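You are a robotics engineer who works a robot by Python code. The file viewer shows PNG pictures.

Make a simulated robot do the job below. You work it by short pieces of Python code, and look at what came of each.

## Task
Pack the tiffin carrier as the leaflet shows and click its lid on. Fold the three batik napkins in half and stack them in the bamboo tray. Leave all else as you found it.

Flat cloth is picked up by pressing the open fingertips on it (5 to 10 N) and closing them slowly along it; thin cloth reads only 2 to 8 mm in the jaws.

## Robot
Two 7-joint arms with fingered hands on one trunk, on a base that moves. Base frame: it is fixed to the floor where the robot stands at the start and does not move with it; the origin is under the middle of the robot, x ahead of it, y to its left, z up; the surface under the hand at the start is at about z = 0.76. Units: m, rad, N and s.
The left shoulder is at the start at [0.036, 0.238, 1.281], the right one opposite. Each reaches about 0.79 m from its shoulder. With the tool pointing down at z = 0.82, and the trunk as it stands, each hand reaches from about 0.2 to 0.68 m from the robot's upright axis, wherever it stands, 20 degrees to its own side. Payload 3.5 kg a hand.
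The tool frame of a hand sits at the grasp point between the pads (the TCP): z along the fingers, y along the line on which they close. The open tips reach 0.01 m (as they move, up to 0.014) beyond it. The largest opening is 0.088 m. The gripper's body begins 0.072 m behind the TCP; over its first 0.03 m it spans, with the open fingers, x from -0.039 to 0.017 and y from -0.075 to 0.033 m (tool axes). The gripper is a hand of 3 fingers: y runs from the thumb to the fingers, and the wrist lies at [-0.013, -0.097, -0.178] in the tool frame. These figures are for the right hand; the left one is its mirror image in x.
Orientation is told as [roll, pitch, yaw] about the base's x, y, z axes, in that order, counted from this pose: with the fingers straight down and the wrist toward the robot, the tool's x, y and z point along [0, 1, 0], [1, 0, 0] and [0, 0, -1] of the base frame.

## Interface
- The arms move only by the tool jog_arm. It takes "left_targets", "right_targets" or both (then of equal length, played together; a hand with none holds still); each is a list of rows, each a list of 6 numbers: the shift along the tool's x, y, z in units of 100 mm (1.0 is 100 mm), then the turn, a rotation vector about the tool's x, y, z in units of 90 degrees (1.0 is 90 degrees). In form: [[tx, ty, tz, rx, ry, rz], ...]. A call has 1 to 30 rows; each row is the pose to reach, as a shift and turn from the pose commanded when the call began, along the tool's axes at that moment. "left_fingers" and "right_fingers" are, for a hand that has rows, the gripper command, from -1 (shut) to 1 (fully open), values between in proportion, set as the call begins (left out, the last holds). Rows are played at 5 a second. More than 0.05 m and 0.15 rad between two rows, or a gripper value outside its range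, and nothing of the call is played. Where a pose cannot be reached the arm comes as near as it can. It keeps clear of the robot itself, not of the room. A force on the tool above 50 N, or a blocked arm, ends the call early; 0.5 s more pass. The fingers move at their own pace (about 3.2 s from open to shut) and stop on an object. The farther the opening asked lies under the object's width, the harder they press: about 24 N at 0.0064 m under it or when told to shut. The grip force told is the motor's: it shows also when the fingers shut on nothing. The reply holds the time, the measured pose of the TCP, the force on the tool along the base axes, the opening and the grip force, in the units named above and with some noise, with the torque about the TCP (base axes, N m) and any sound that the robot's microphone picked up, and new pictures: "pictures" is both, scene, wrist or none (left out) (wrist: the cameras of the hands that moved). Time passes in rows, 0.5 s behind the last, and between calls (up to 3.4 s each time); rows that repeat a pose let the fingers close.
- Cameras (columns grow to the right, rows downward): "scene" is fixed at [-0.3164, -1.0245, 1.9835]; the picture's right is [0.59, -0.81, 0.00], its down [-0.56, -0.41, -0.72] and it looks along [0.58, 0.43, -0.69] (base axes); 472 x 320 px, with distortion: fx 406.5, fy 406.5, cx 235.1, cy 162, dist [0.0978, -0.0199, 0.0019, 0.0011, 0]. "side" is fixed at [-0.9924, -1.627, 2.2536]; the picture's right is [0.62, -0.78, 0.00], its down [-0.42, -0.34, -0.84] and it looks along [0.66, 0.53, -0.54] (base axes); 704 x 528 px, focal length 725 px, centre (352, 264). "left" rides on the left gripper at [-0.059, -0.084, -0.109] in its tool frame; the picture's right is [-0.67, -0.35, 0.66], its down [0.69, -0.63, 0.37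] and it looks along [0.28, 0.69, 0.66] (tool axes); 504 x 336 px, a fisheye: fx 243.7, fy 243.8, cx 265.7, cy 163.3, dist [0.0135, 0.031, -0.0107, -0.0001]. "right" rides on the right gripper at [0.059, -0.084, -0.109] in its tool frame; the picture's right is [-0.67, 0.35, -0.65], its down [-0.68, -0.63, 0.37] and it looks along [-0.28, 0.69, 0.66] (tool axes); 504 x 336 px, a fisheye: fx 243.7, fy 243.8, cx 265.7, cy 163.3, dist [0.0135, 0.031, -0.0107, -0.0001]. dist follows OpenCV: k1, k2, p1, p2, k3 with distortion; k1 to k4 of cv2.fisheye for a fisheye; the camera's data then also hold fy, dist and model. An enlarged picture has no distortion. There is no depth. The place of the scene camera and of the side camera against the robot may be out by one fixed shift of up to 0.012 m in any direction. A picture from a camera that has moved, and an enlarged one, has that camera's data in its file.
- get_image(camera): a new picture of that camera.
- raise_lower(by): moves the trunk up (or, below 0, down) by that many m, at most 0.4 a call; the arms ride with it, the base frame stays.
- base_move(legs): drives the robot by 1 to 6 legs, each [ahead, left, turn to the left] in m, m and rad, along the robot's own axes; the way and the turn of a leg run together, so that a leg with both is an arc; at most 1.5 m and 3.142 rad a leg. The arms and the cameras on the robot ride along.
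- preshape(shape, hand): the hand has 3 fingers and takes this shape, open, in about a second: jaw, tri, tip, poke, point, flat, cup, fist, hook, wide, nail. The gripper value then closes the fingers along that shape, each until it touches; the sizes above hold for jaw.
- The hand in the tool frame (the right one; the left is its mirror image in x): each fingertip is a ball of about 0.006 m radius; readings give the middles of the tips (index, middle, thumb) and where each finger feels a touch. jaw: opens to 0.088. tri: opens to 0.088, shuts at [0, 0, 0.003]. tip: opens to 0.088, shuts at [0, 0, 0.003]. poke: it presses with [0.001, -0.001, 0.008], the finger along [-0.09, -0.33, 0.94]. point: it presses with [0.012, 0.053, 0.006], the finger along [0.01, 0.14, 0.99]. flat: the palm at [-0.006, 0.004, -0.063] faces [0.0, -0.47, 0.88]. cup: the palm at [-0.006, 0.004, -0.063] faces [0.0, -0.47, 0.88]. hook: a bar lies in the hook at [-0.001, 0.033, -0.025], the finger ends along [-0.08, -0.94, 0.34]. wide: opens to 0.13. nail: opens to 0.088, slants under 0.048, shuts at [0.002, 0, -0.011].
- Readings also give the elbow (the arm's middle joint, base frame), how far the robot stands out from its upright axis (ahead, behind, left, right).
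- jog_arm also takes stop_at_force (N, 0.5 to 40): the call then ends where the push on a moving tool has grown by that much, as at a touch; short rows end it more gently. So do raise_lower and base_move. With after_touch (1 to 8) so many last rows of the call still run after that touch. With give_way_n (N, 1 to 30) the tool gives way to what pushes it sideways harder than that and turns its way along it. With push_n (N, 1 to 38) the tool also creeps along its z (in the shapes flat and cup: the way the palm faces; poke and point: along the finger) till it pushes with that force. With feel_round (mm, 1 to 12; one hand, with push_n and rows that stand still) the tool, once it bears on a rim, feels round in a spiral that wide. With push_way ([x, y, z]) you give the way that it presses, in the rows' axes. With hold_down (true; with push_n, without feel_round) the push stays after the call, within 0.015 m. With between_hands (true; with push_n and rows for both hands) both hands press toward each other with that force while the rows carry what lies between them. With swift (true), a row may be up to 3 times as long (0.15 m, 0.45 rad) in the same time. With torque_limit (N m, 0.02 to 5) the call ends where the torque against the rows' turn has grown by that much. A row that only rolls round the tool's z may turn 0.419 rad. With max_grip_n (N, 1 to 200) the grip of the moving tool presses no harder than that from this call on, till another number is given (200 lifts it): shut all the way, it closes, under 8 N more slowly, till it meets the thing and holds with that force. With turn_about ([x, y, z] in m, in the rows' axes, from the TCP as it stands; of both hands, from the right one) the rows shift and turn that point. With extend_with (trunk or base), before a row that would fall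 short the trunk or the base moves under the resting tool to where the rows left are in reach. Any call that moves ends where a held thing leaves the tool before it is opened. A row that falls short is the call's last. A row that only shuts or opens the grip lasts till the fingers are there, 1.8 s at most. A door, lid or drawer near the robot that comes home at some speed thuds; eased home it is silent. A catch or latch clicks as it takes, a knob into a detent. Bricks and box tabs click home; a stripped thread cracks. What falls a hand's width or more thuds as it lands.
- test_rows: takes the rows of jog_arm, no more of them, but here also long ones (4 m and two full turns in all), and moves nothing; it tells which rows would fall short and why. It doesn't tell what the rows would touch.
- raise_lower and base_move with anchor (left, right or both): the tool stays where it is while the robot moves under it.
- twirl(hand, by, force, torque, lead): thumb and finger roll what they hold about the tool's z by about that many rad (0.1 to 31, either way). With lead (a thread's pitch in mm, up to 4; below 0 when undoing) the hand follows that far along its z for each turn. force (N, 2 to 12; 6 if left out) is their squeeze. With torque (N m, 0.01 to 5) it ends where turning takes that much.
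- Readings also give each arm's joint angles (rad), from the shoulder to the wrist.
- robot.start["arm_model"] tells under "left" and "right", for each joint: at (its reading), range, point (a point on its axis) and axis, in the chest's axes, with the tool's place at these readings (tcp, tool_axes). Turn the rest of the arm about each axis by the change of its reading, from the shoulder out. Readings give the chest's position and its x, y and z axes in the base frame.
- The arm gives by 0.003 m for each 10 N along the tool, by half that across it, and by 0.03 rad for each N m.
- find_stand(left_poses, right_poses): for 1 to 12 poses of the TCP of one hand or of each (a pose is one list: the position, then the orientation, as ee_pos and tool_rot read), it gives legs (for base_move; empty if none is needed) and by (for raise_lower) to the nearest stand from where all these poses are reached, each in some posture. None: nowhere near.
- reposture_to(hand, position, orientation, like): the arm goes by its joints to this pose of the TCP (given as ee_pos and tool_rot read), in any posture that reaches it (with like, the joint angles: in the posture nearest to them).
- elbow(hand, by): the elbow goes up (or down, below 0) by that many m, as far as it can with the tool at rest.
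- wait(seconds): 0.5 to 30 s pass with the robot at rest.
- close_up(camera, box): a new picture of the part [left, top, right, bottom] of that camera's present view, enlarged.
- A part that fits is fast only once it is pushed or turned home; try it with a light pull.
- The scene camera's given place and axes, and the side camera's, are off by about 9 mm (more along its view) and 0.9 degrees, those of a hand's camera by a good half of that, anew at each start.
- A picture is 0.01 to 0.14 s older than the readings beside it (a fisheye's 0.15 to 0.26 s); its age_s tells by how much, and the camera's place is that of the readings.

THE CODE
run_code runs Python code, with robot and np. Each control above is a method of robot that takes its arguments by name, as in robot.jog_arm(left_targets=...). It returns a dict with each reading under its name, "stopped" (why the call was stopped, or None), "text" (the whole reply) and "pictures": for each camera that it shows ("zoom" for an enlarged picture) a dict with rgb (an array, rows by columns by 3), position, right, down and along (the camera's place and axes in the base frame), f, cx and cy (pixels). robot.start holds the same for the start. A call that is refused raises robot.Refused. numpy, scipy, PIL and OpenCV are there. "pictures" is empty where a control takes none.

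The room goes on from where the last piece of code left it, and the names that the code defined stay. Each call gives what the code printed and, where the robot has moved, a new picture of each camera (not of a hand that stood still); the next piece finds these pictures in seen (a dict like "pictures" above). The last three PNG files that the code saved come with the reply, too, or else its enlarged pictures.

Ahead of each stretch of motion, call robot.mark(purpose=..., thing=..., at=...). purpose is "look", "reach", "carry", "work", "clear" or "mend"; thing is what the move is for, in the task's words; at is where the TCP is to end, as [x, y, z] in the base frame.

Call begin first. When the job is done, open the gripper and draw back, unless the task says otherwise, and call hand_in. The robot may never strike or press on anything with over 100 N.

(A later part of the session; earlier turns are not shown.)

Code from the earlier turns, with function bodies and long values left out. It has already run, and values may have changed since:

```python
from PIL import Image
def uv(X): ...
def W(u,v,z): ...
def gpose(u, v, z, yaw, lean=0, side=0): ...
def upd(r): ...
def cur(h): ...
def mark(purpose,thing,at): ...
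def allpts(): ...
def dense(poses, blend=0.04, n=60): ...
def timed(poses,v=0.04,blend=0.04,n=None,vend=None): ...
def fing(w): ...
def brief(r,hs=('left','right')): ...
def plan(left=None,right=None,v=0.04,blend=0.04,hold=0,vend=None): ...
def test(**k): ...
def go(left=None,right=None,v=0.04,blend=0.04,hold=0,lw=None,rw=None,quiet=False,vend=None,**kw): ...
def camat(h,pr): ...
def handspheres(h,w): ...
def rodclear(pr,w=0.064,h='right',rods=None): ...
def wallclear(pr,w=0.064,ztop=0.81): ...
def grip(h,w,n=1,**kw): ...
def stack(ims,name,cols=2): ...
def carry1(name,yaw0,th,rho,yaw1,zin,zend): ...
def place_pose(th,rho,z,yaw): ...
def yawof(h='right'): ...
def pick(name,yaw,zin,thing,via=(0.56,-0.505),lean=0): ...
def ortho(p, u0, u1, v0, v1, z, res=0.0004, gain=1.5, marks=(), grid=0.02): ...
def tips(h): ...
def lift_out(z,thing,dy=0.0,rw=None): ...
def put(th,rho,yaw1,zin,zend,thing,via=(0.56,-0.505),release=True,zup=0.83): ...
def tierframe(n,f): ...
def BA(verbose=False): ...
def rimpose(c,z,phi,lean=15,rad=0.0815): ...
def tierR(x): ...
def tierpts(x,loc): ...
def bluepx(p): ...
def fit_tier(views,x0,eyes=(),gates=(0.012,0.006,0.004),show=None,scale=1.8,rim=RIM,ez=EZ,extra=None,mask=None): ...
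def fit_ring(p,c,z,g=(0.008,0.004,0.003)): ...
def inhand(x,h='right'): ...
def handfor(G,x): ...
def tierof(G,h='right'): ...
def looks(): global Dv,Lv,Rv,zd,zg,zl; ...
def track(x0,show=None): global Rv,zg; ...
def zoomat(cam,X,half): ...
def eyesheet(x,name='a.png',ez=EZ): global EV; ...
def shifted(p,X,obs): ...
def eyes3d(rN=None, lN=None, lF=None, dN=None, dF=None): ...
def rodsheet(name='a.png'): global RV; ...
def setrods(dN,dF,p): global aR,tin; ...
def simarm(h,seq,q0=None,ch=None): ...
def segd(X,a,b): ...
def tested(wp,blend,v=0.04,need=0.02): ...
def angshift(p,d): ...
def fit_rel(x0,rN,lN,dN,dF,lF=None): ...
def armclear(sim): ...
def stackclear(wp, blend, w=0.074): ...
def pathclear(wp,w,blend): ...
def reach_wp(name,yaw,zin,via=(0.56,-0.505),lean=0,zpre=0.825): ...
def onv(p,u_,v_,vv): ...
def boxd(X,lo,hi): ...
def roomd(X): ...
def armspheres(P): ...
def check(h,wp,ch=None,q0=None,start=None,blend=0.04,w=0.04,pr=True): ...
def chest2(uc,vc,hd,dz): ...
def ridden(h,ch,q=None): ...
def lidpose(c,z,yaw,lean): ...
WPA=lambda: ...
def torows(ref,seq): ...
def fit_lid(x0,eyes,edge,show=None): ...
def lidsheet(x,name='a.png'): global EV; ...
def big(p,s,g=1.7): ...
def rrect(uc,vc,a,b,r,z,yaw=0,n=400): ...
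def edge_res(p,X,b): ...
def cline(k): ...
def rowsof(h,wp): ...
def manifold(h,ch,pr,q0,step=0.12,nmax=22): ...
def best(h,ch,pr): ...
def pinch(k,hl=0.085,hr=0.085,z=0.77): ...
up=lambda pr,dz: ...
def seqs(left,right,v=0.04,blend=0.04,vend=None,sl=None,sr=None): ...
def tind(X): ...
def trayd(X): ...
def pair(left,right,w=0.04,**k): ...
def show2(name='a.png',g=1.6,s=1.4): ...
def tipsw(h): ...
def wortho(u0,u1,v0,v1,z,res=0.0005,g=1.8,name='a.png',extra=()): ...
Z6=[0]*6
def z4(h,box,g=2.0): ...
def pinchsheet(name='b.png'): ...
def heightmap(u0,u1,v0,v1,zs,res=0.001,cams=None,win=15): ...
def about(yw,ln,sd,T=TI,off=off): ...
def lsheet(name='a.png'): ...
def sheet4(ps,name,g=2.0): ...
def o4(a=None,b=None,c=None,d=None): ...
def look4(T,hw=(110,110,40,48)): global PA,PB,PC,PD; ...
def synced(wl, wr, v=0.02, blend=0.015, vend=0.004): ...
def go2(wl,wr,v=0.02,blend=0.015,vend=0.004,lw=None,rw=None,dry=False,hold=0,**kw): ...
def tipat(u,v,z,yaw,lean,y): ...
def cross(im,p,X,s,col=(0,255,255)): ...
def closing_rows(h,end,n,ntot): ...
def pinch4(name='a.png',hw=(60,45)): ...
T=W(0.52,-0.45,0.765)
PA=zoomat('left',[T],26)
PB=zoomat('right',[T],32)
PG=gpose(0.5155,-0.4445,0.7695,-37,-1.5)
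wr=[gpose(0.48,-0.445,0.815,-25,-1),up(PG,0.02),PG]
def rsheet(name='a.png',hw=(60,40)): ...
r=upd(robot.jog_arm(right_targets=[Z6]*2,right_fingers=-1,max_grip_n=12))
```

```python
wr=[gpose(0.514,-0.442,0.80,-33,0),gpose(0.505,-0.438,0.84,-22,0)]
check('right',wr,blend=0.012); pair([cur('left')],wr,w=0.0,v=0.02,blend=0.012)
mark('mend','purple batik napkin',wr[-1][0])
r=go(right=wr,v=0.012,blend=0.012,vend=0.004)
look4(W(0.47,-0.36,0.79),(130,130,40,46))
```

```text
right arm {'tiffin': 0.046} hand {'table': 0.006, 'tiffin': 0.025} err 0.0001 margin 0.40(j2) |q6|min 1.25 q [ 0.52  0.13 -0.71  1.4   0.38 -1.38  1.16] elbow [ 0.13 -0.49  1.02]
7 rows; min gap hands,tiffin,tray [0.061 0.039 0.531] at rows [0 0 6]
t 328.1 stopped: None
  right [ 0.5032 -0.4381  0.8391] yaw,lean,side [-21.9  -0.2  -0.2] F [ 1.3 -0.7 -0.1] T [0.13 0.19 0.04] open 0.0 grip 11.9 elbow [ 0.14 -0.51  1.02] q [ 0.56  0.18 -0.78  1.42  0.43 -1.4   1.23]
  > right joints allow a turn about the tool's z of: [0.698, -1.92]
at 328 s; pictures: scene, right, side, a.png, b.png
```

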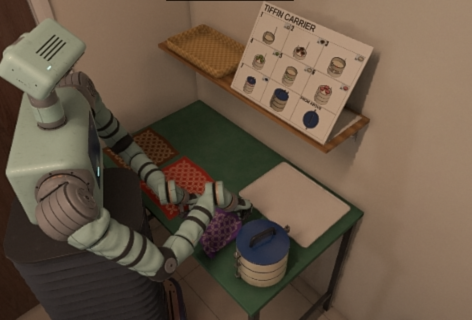

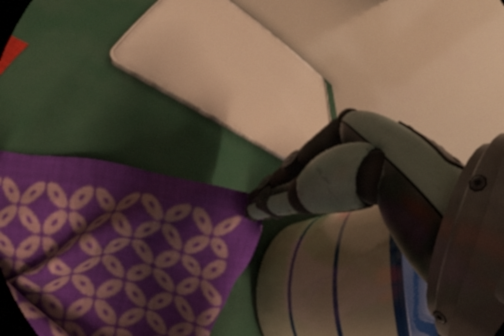

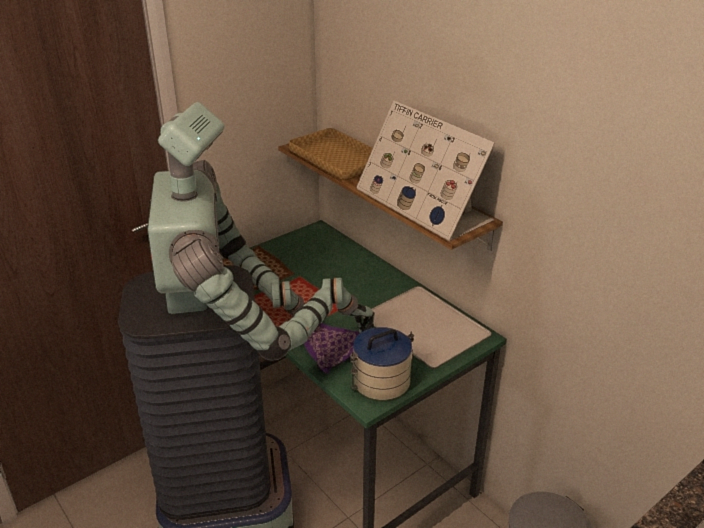

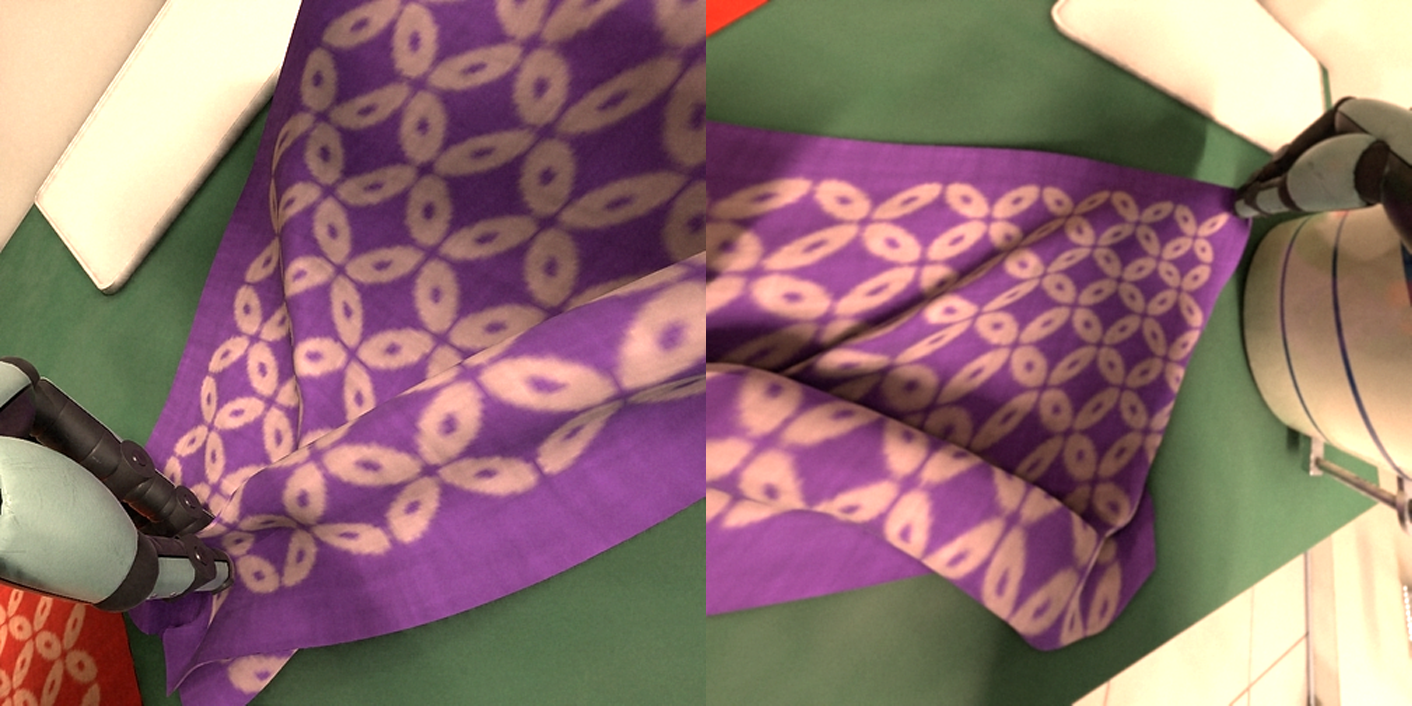

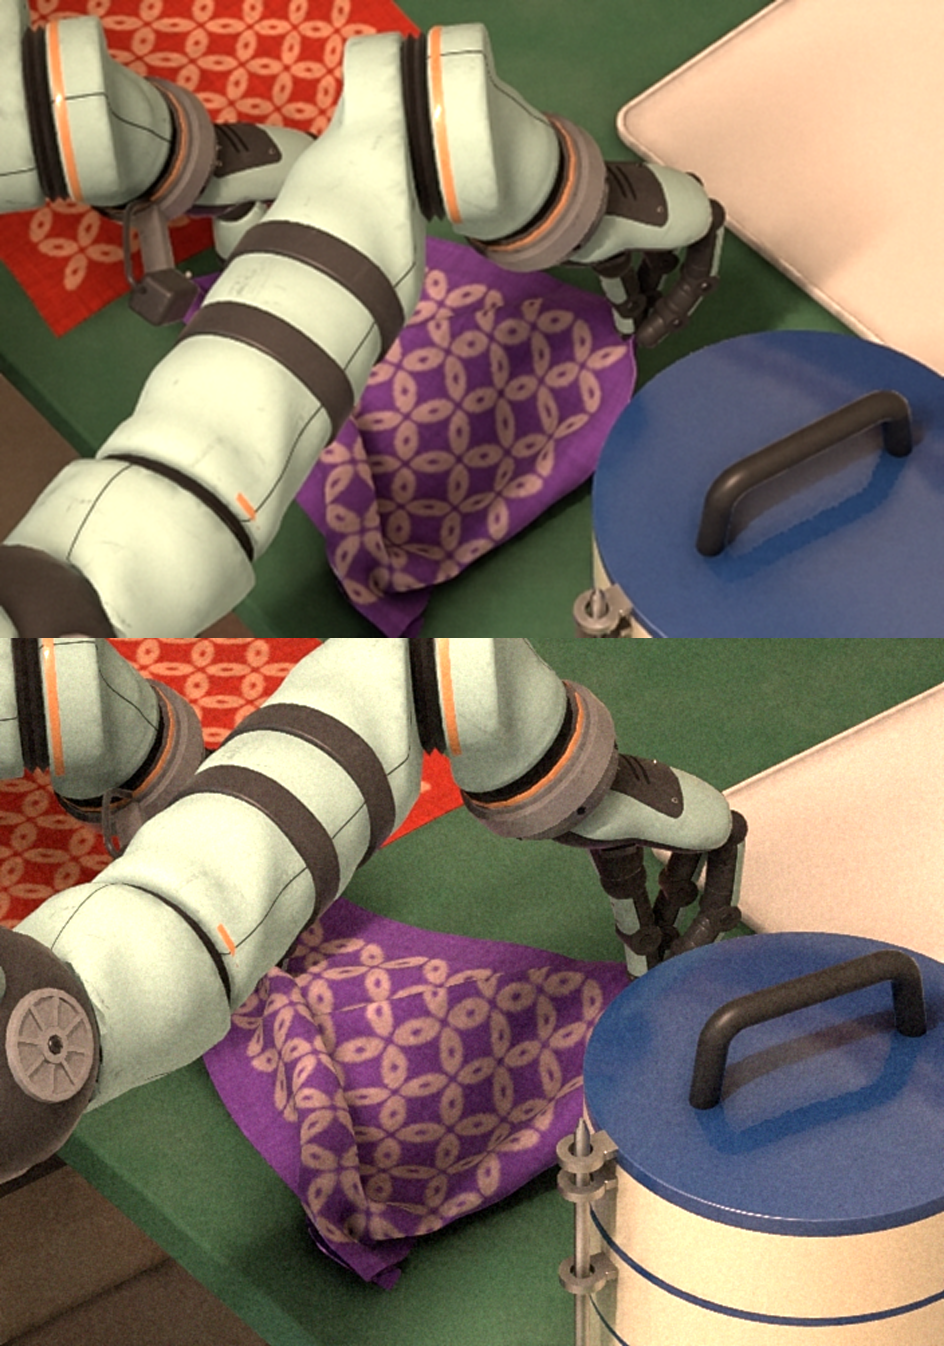

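```python
pl=cur('left'); pr_=cur('right')
wl=[gpose(0.428,-0.27,0.81,-2),gpose(0.47,-0.225,0.84,-3,0,-5),gpose(0.53,-0.195,0.85,-5,0,-10)]
wr=[gpose(0.507,-0.432,0.875,-16,2),gpose(0.525,-0.395,0.97,-5,7),gpose(0.55,-0.335,1.045,0,12)]
check('left',wl); check('right',wr); pair(wl,wr,w=0.05,v=0.018)
A,B=synced(wl,wr,v=0.018,blend=0.015,vend=0.003)
A=[pl,pl,up(pl,0.002)]+[up(a,0.002*(i<3)) for i,a in enumerate(A)]; B=[pr_]*3+B
print(len(A),robot.test_rows(left_targets=torows(pl,A),right_targets=torows(pr_,B))['text'].split('\n')[0])
mark('mend','purple batik napkin',wr[-1][0])
r=upd(robot.jog_arm(left_targets=torows(pl,A),right_targets=torows(pr_,B),left_fingers=fing(0.046))); brief(r)
look4(W(0.53,-0.31,0.84),(120,80,40,46))
```

```text
left arm {} hand {'table': 0.013} err 0.0001 margin 0.49(j4) |q6|min 1.55 q [ 0.26  0.77 -0.84  2.01  0.5  -1.55  2.  ] elbow [0.39 0.14 1.05]
right arm {} hand {'tiffin': 0.031} err 0.0002 margin 0.49(j2) |q6|min 1.40 q [ 0.81  0.09 -0.72  1.72  0.7  -1.68  1.09] elbow [ 0.21 -0.5   1.07]
15 rows; min gap hands,tiffin,tray [0.075 0.047 0.309] at rows [ 2  0 14]
20 every row is in reach
t 334.0 stopped: None
  left [ 0.5304 -0.1955  0.8485] yaw,lean,side [ -5.1  -0.1 -10.2] F [ 0.8 -0.2  0.4] T [-0.02  0.03  0.05] open 0.0451 grip 0.1 elbow [0.39 0.14 1.05] q [ 0.26  0.77 -0.83  2.01  0.49 -1.54  1.99]
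  right [ 0.5488 -0.3356  1.0459] yaw,lean,side [-0.2 12.4  0.1] F [ 0.7 -0.7 -0.3] T [0.17 0.28 0.02] open 0.0 grip 12.3 elbow [ 0.22 -0.53  1.1 ] q [ 0.92  0.21 -0.86  1.74  0.78 -1.63  1.26]
  > left joints allow a turn about the tool's z of: [5.934, -1.396]
  > right joints allow a turn about the tool's z of: [0.873, -2.618]
at 336 s; pictures: scene, right, left, side, a.png, b.png
```

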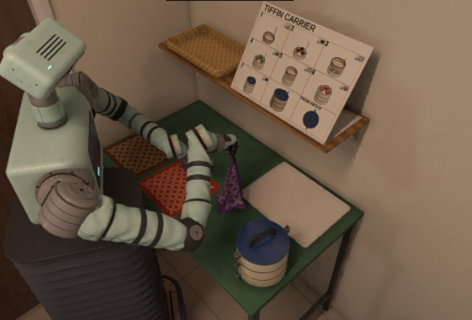

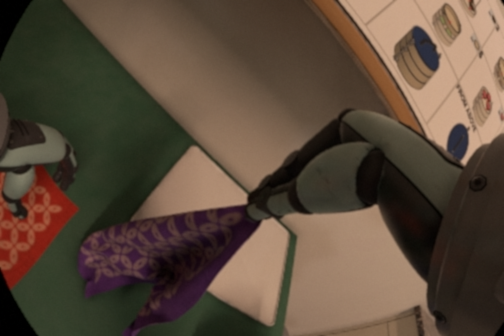

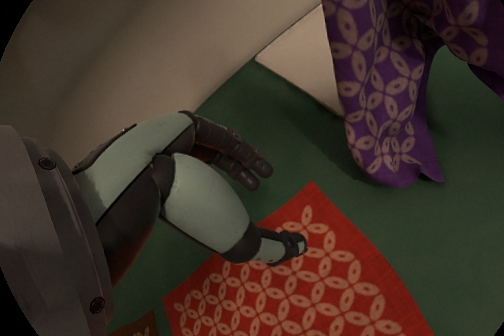

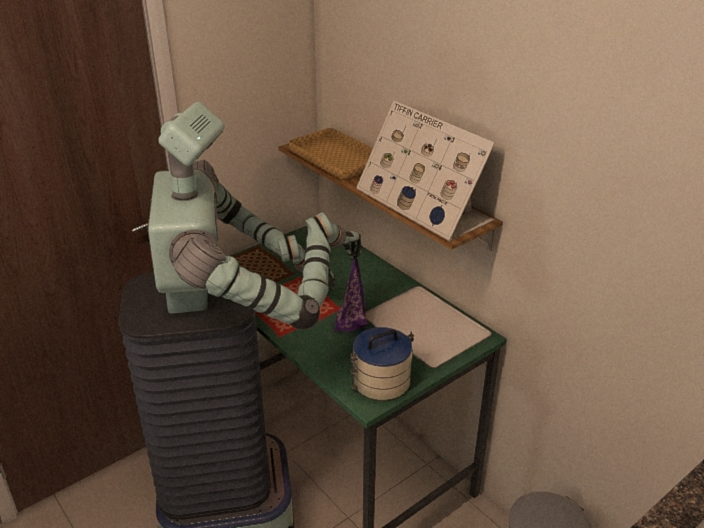

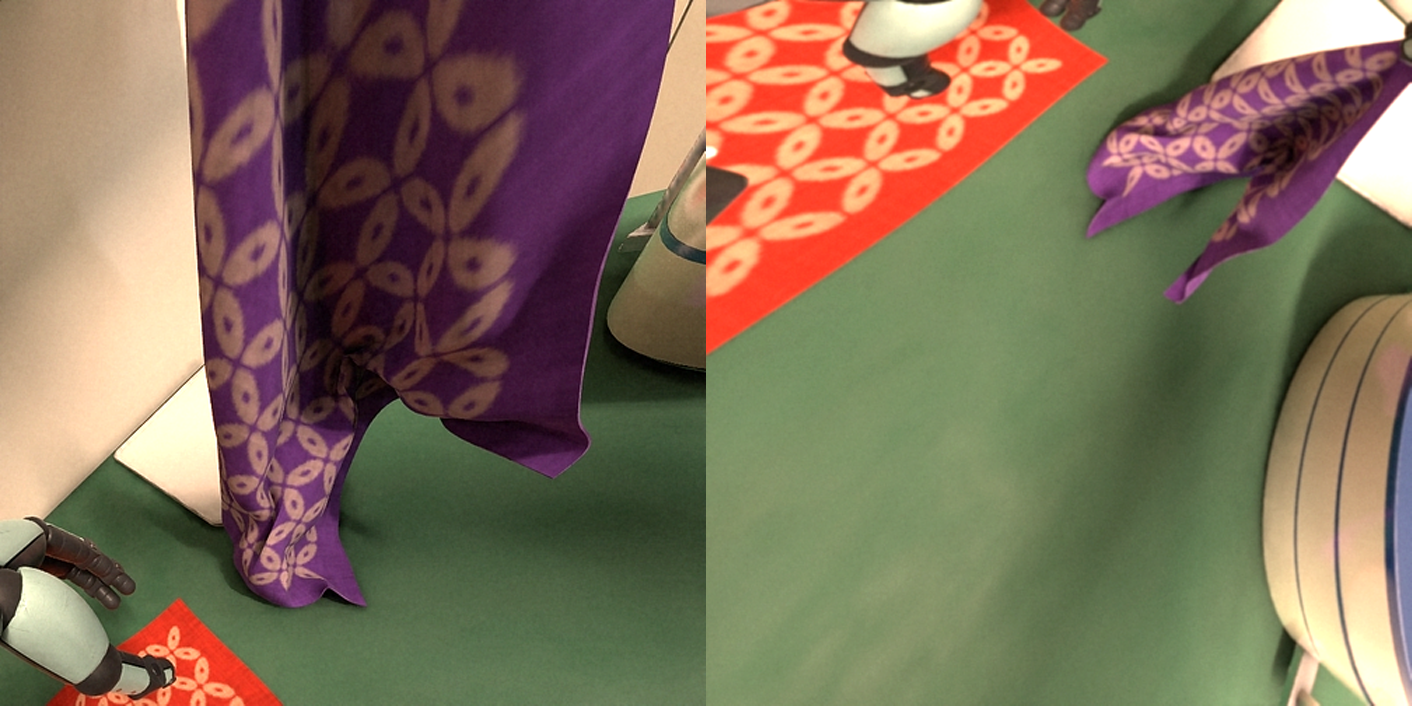

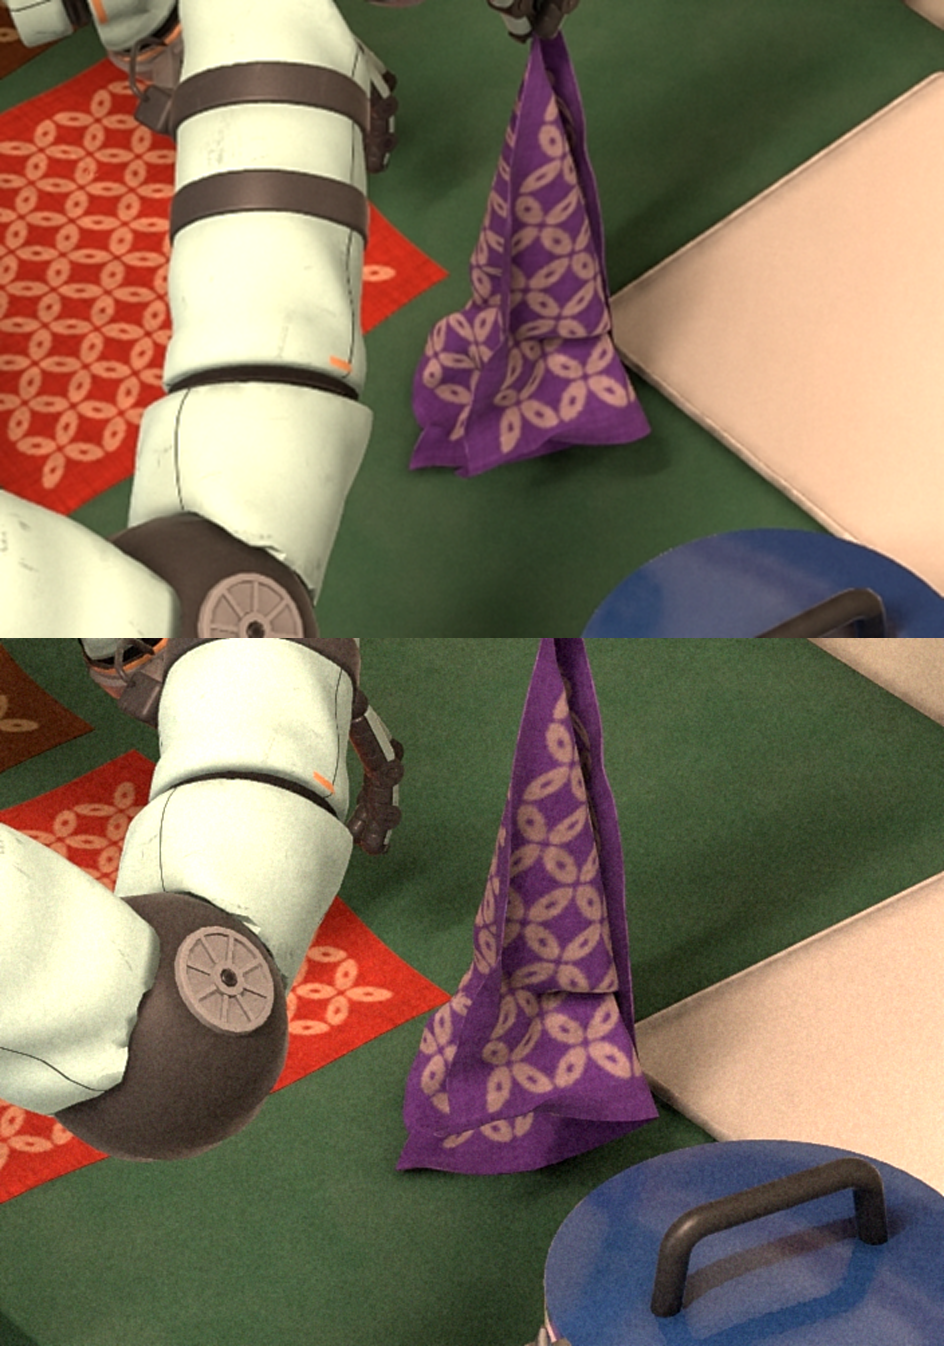

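```python
print(o4((555,478),(1165,295)),o4((555,478),(1182,302)),o4((590,440),(1165,295)),o4((590,440),(1182,302)),o4((555,478),None,(465,477)))
X=W(*o4((570,460),(1175,297))[0])
look4(X+[0,0,0.012],(65,36,20,24))
```

```text
(array([ 0.4716, -0.3575,  0.829 ]), [0.003, 0.003]) (array([ 0.4743, -0.3738,  0.8123]), [0.0025, 0.0025]) (array([ 0.4693, -0.3515,  0.8516]), [0.0027, 0.0027]) (array([ 0.4715, -0.3658,  0.8387]), [0.0023, 0.0023]) (array([ 0.4725, -0.3659,  0.8219]), [0.0027, 0.0027])
at 336 s; pictures: a.png, b.png
```

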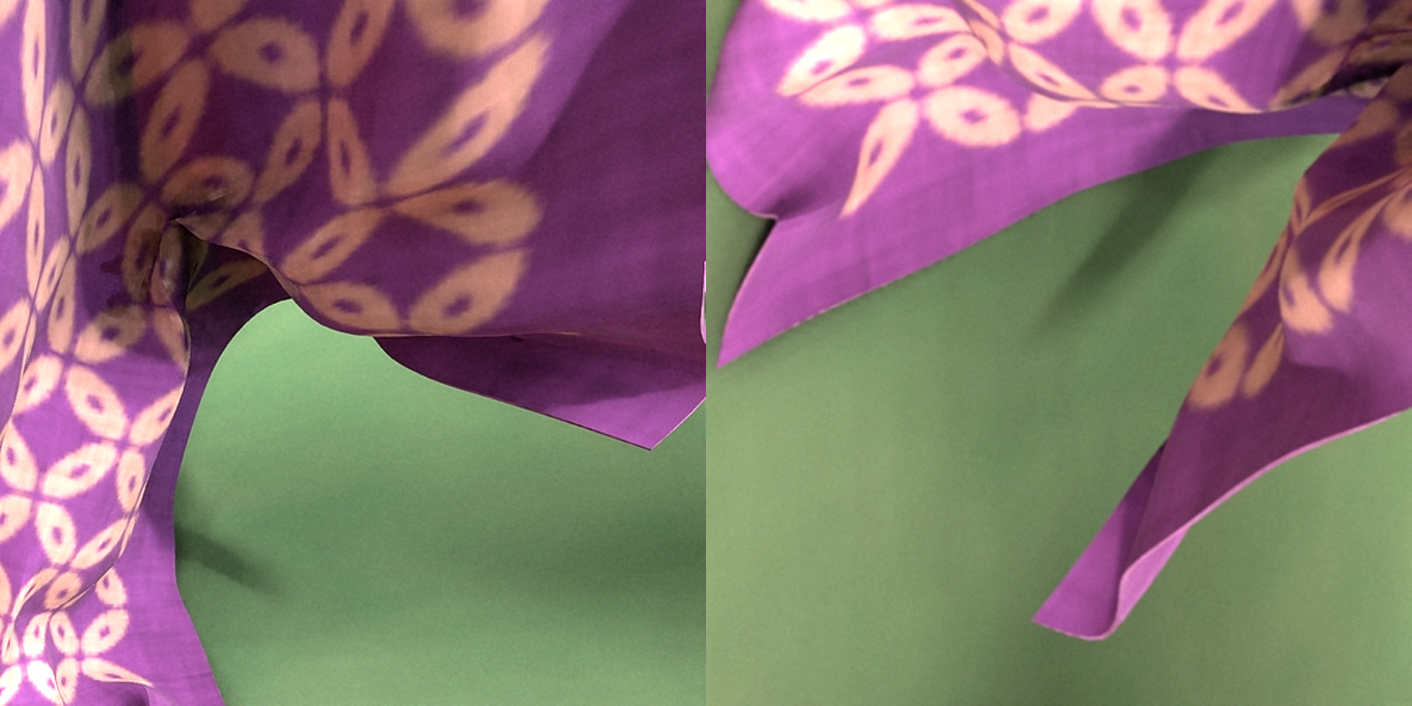

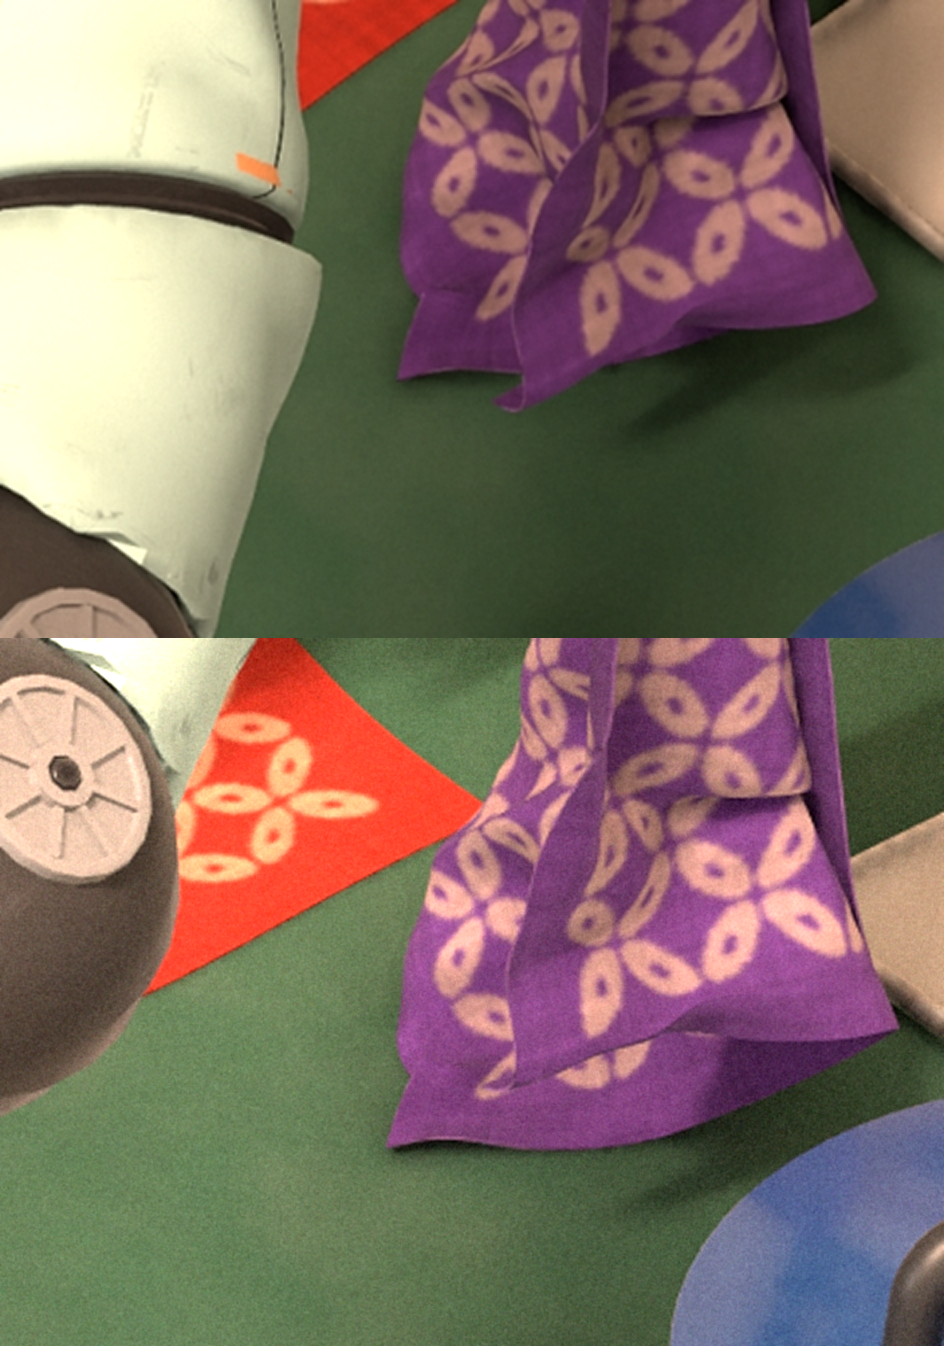

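```python
print('tip',o4((651,449),(1033,622),(494,403),(477,1097)))
print('curl',o4(None,(1105,637),(520,410),(515,1088)))
print('edge up',o4(None,(1122,575),(514,315),(508,985)))
print('edge up2',o4(None,(1290,460),(548,195),(545,850)))
print('petal tip',o4((412,325),None,(595,352),(592,1035)), o4((412,325),(1192,405),(595,352),(592,1035)))
print('near edge',o4((400,362),(1168,440),(690,320),(680,1025)))
print('NLc',o4(None,(718,368),(399,379),(388,1147)))
```

```text
tip (array([ 0.4711, -0.3667,  0.8231]), [0.0002, 0.0017, 0.0005, 0.0018])
curl (array([ 0.4722, -0.3765,  0.8301]), [0.0016, 0.0014, 0.0003])
edge up (array([ 0.4775, -0.3676,  0.8501]), [0.0005, 0.0005, 0.0005])
edge up2 (array([ 0.4886, -0.3693,  0.8836]), [0.0034, 0.0015, 0.0027])
petal tip (array([ 0.5022, -0.372 ,  0.8307]), [0.0126, 0.0073, 0.0055]) (array([ 0.5027, -0.3711,  0.8301]), [0.0126, 0.0015, 0.0075, 0.0054])
near edge (array([ 0.5123, -0.3763,  0.8241]), [0.0025, 0.014, 0.0076, 0.0045])
NLc (array([ 0.4905, -0.3072,  0.7618]), [0.001, 0.0005, 0.0005])
at 336 s; pictures: none, as the robot has not moved
```

```python
PG=gpose(0.487,-0.3715,0.841,-78,0,0)
wl=[gpose(0.465,-0.235,0.85,-30,0,-5),gpose(0.425,-0.32,0.846,-62,0,0),gpose(0.445,-0.369,0.842,-76,0,0),PG]
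check('left',wl,blend=0.025); pair(wl,[cur('right')],w=0.04,v=0.025,blend=0.025)
test(left=wl,v=0.028,blend=0.025,vend=0.003)
mark('mend','purple batik napkin',PG[0])
r=go(left=wl,v=0.028,blend=0.025,vend=0.003,lw=0.036)
print(tipsw('left'))
look4(W(0.485,-0.37,0.84),(75,40,20,24))
```

```text
left arm {} hand {} err 0.0001 margin 0.44(j4) |q6|min 0.78 q [ 0.91  0.6  -1.38  1.58  0.88 -0.78  0.76] elbow [ 0.49 -0.01  1.12]
19 rows; min gap hands,tiffin,tray [0.029 0.085 0.31 ] at rows [18 16  0]
21 rows; every row is in reach
left fingertips at the last pose, as now bent (base frame): [[0.394, -0.494, 0.838], [0.408, -0.494, 0.838], [0.399, -0.435, 0.839]]
t 340.6 stopped: None
  left [ 0.4863 -0.372   0.8416] yaw,lean,side [-77.8  -0.   -0.2] F [ 0.2  0.9 -0.1] T [-0.22 -0.03 -0.07] open 0.0363 grip 0.0 elbow [ 0.49 -0.01  1.12] q [ 0.91  0.61 -1.37  1.6   0.87 -0.78  0.77]
  > left joints allow a turn about the tool's z of: [0.349, -1.745]
[[ 0.4867 -0.3969  0.8389]
 [ 0.5002 -0.3938  0.8374]
 [ 0.4813 -0.348   0.8398]]
at 341 s; pictures: scene, left, side, a.png, b.png
```

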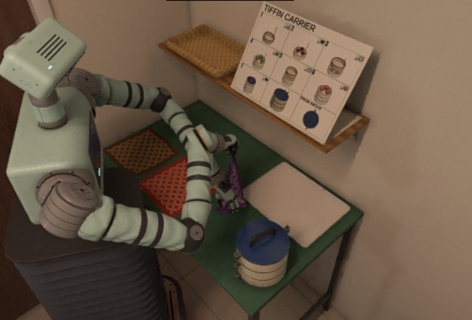

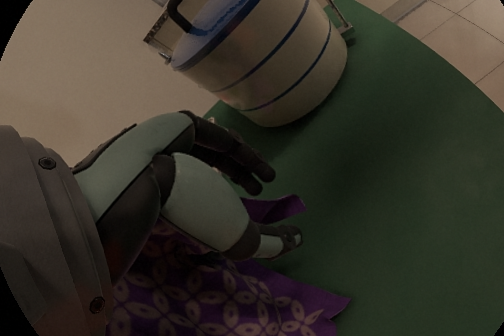

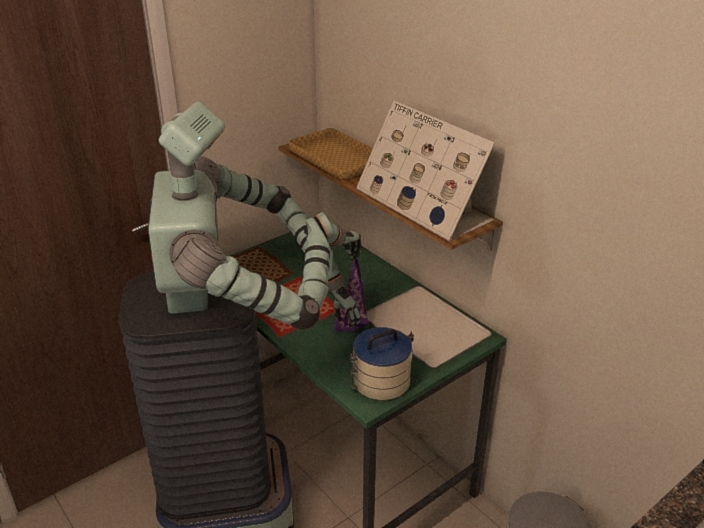

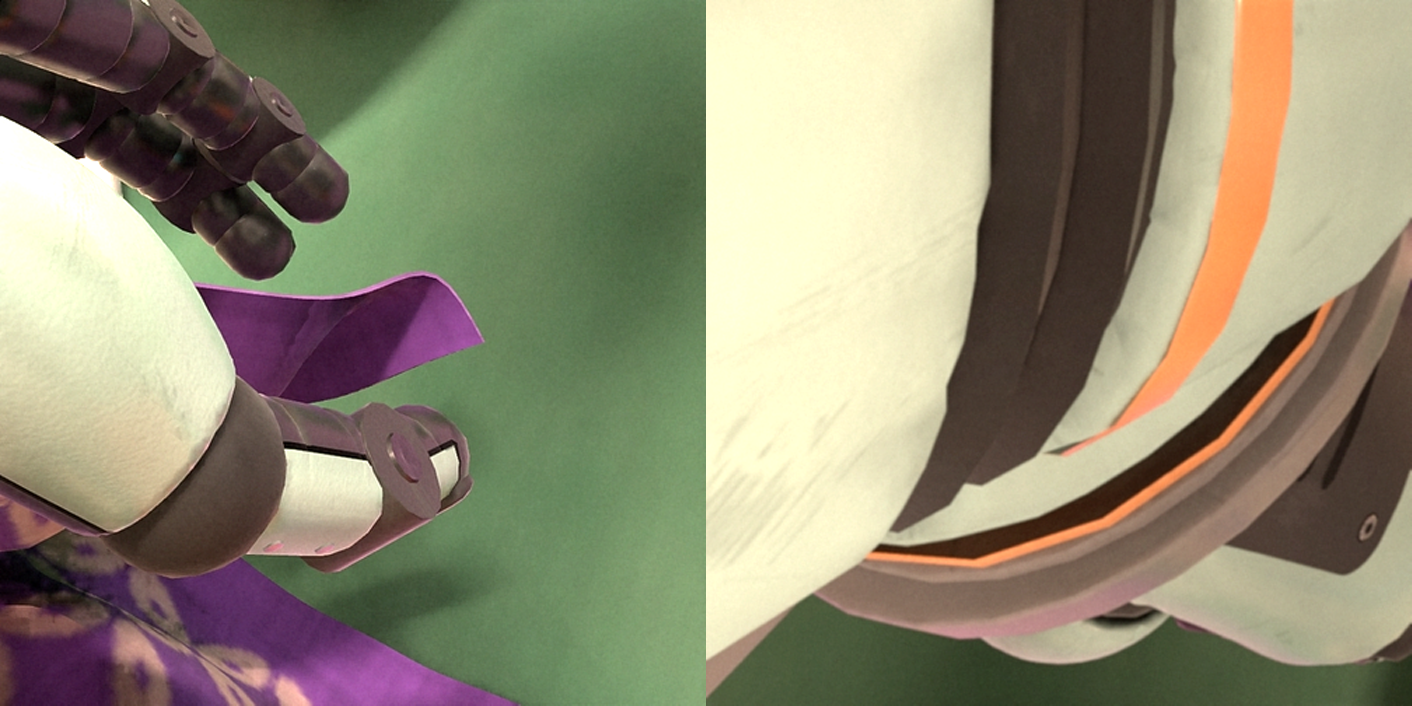

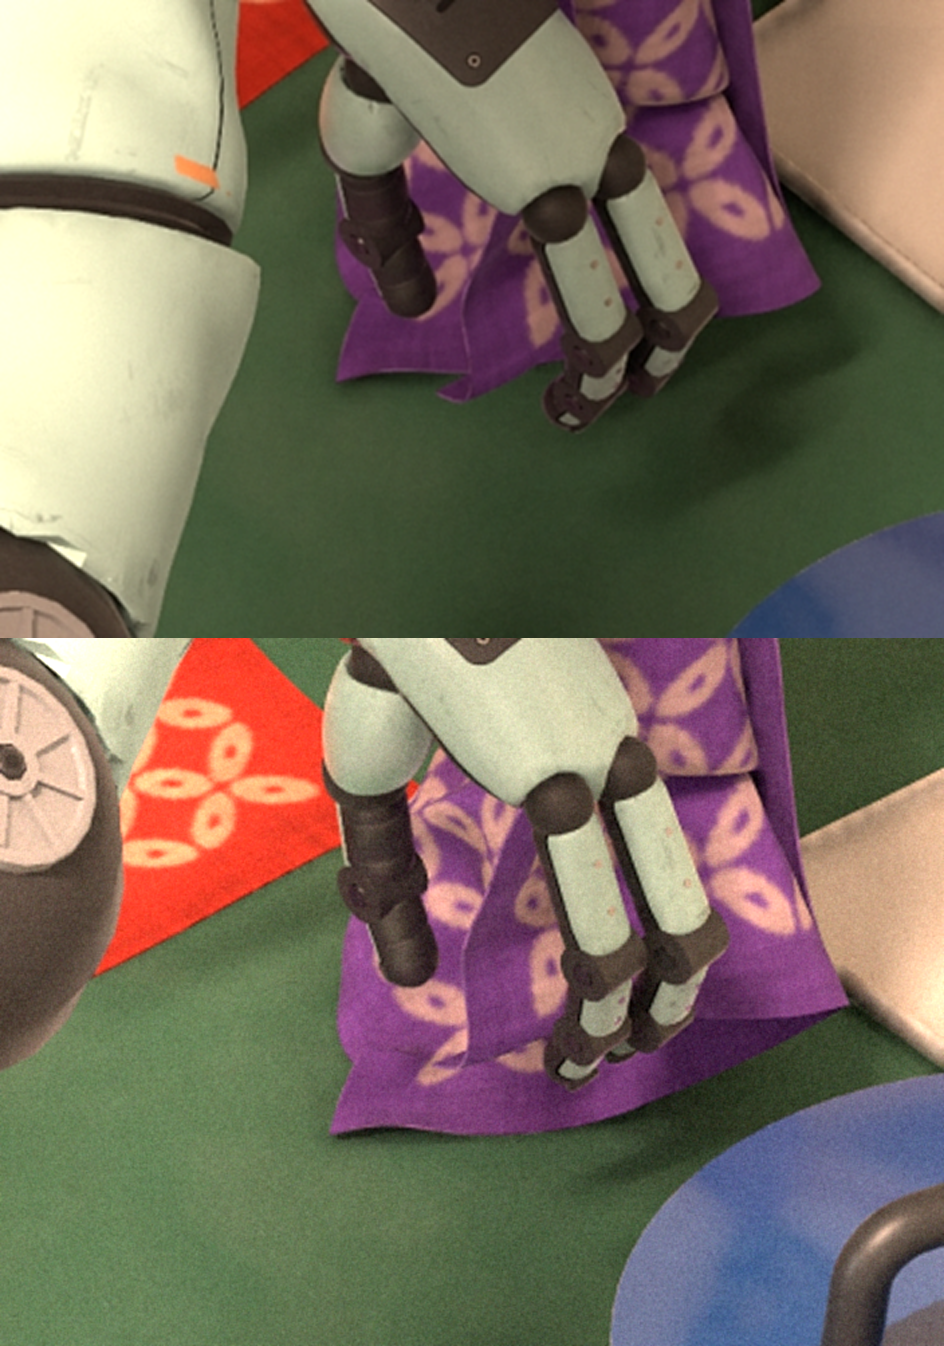

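```python
r=upd(robot.jog_arm(left_targets=[Z6]*1,left_fingers=-1,max_grip_n=12)); brief(r,['left']); print(r['left_fingertips'])
Rs=[(0.547,-0.37,1.048),(0.538,-0.405,1.05),(0.53,-0.418,1.05),(0.52,-0.42,1.05)]
Ds=[(-0.065,0.06,-0.19),(-0.05,0.14,-0.145),(-0.025,0.195,-0.075),(0,0.213,0)]
wr=[gpose(*p,0,12+i,0) for i,p in enumerate(Rs)]
wl=[gpose(*(np.array(p)+d),y,l,0) for p,d,y,l in zip(Rs,Ds,(-66,-48,-28,-10),(2,6,11,15))]
check('left',wl); check('right',wr); pair(wl,wr,w=0.0,v=0.02)
A,B=go2(wl,wr,v=0.022,vend=0.003,dry=True)
p=zoomat('left',[cur('left')[0]],60); Image.fromarray(big(p,1.3,2.2)).save('a.png')
```

```text
t 343.8 stopped: None
  left [ 0.4867 -0.3717  0.8412] yaw,lean,side [-77.8  -0.   -0.2] F [-3.6 -2.9  0.5] T [-0.04 -0.05  0.07] open 0.0 grip 11.7 elbow [ 0.49 -0.    1.12] q [ 0.9   0.61 -1.37  1.6   0.87 -0.78  0.77]
  > left_mean force: [0.24, 0.83, 0.52]
  > right_mean force: [0.15, -0.57, -0.76]
  > left joints allow a turn about the tool's z of: [0.349, -1.745]
[[-0.0026, 0.0029, 0.0036], [0.0091, -0.0011, 0.0032], [0.0, -0.0051, 0.0048]]
left arm {} hand {} err 0.0002 margin 0.05(j4) |q6|min 0.80 q [ 0.43  0.59 -0.63  2.46  0.95 -2.6   2.15] elbow [0.42 0.07 1.05]
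right arm {} hand {} err 0.0001 margin 0.60(j4) |q6|min 1.51 q [ 0.81  0.46 -0.78  1.91  0.83 -1.51  1.13] elbow [ 0.16 -0.59  1.1 ]
21 rows; min gap hands,tiffin,tray [0.045 0.101 0.228] at rows [ 0  0 20]
21 rows; span 0.203 0.214
every row is in reach
at 344 s; pictures: scene, left, side, a.png
```

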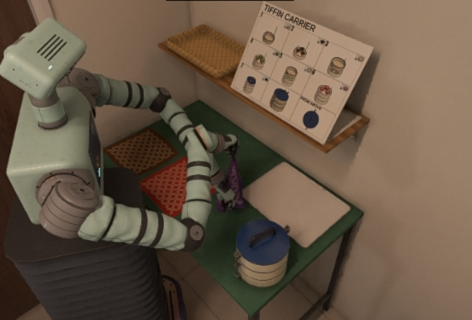

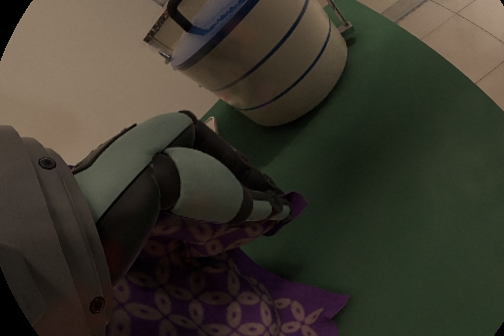

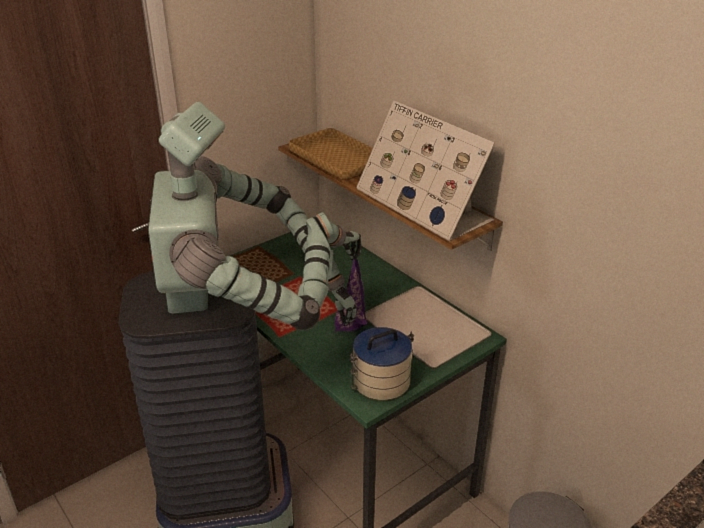

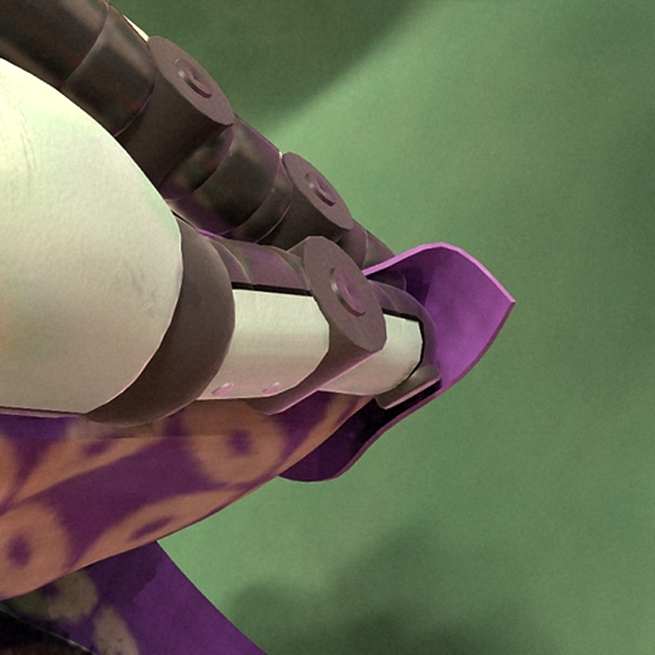

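```python
HS=0.1065
def pairpose(uc,vc,z,yaw,lean,hs=HS,yl=0,yr=0,dzl=0):
    d=np.array([-np.sin(np.radians(yaw)),np.cos(np.radians(yaw))])*hs
    return gpose(uc+d[0],vc+d[1],z+dzl,yaw+yl,lean),gpose(uc-d[0],vc-d[1],z,yaw+yr,lean)
def infront(r,lat,z,lean,base=(0.0844,-0.185,-28.6),dy=0,**k):
    a=np.radians(base[2]); return pairpose(base[0]+r*np.cos(a)-lat*np.sin(a),base[1]+r*np.sin(a)+lat*np.cos(a),z,base[2]+dy,lean,**k)
Rs=[(0.545,-0.365,1.06),(0.525,-0.40,1.085),(0.505,-0.425,1.12)]
Ds=[(-0.055,0.06,-0.193),(-0.02,0.145,-0.15),(0.03,0.192,-0.08)]
wr=[gpose(*p,y,l,0) for p,y,l in zip(Rs,(-3,-8,-14),(13,16,20))]
wl=[gpose(*(np.array(p)+d),y,l,0) for p,d,y,l in zip(Rs,Ds,(-68,-54,-40),(3,9,17))]
E1=infront(0.47,0.03,1.17,24,dy=6); wl.append(E1[0]); wr.append(E1[1])
ql=check('left',wl)[0]; qr=check('right',wr)[0]; pair(wl,wr,w=0.0,v=0.02); A,B=go2(wl,wr,v=0.022,vend=0.003,dry=True)
E2=infront(0.47,0.04,1.425,40)
ql2=check('left',[E2[0]],q0=ql,start=E1[0])[0]; qr2=check('right',[E2[1]],q0=qr,start=E1[1])[0]
print(uv(E2[0][0]),uv(E2[1][0]))
CH=chest2(0.115,-0.02,0,0)
for h,q in (('left',ql2),('right',qr2)):
    st=ridden(h,CH,q); i=0 if h=='left' else 1
    wp=[pairpose(0.68,0.06,1.435,0,40)[i],pairpose(0.742,0.06,1.41,0,42)[i],pairpose(0.87,0.06,1.27,0,42)[i],pairpose(0.80,0.06,1.225,0,20)[i],pairpose(0.754,0.06,1.18,0,4)[i]]
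    print(uv(st[0])); 
    for k in range(1,6): check(h,wp[:k],ch=CH,q0=q,start=st,blend=0.01,w=0.0)
```

```text
left arm {} hand {} err 0.0001 margin 0.08(j4) |q6|min 0.80 q [ 0.99  0.79 -0.76  2.36  1.25 -2.42  2.2 ] elbow [0.52 0.03 1.18]
right arm {} hand {} err 0.0001 margin 0.29(j4) |q6|min 1.63 q [ 0.82  0.42 -0.53  2.22  0.92 -2.21  1.57] elbow [ 0.17 -0.59  1.1 ]
23 rows; min gap hands,tiffin,tray [0.046 0.101 0.204] at rows [ 0  0 16]
23 rows; span 0.203 0.214
every row is in reach
left arm {} hand {} err 0.0 margin 0.14(j4) |q6|min 2.43 q [ 1.44  0.84 -0.4   2.17  1.55 -2.45  1.91] elbow [ 0.54 -0.    1.32]
right arm {} hand {} err 0.0038 margin 0.01(j6) |q6|min 2.23 q [ 1.37  0.03 -0.11  2.06  1.05 -2.85  1.59] elbow [ 0.3  -0.49  1.23]
[ 0.5672 -0.2814  1.425 ] [ 0.4652 -0.4684  1.425 ]
[0.5765 0.128  1.4249]
left arm {'lwall': -0.086} hand {} err 0.0 margin 0.36(j4) |q6|min 1.96 q [ 1.36  0.77 -0.31  1.81  1.13 -1.96  1.32] elbow [0.42 0.35 1.29]
left arm {'lwall': -0.086} hand {} err 0.0 margin 0.36(j4) |q6|min 1.65 q [ 1.33  0.72 -0.37  1.63  0.9  -1.65  1.15] elbow [0.43 0.34 1.27]
left arm {'lwall': -0.086} hand {'bwall': 0.025} err 0.0001 margin 0.36(j4) |q6|min 0.95 q [ 1.27  0.57 -0.56  1.09  0.5  -0.95  0.98] elbow [0.44 0.3  1.24]
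left arm {'lwall': -0.086} hand {'bwall': 0.029} err 0.0 margin 0.36(j4) |q6|min 0.98 q [ 1.22  0.6  -0.5   1.29  0.95 -1.5   1.03] elbow [0.43 0.31 1.23]
left arm {'lwall': -0.086} hand {'bwall': 0.028, 'shelf': 0.007} err 0.0 margin 0.36(j4) |q6|min 0.97 q [ 1.19  0.6  -0.48  1.31  1.22 -1.82  1.13] elbow [0.43 0.32 1.22]
[ 0.5774 -0.0845  1.4248]
right arm {} hand {} err 0.0001 margin 0.06(j6) |q6|min 2.12 q [ 1.52  0.32 -0.4   1.62  0.86 -2.12  1.44] elbow [ 0.45 -0.24  1.29]
right arm {} hand {} err 0.0001 margin 0.07(j6) |q6|min 1.76 q [ 1.52  0.37 -0.52  1.43  0.7  -1.76  1.34] elbow [ 0.45 -0.26  1.29]
right arm {'board': 0.044} hand {'bwall': 0.025} err 0.0001 margin 0.06(j6) |q6|min 0.99 q [ 1.5   0.27 -0.77  0.8   0.36 -0.99  1.28] elbow [ 0.45 -0.22  1.27]
right arm {'board': 0.046} hand {'bwall': 0.029} err 0.0 margin 0.07(j6) |q6|min 1.03 q [ 1.41  0.28 -0.62  1.05  0.79 -1.53  1.22] elbow [ 0.45 -0.24  1.25]
right arm {'board': 0.045} hand {'bwall': 0.028, 'shelf': 0.007} err 0.0 margin 0.07(j6) |q6|min 1.02 q [ 1.36  0.24 -0.54  1.08  1.02 -1.84  1.28] elbow [ 0.45 -0.23  1.23]
at 344 s; pictures: scene, side
```

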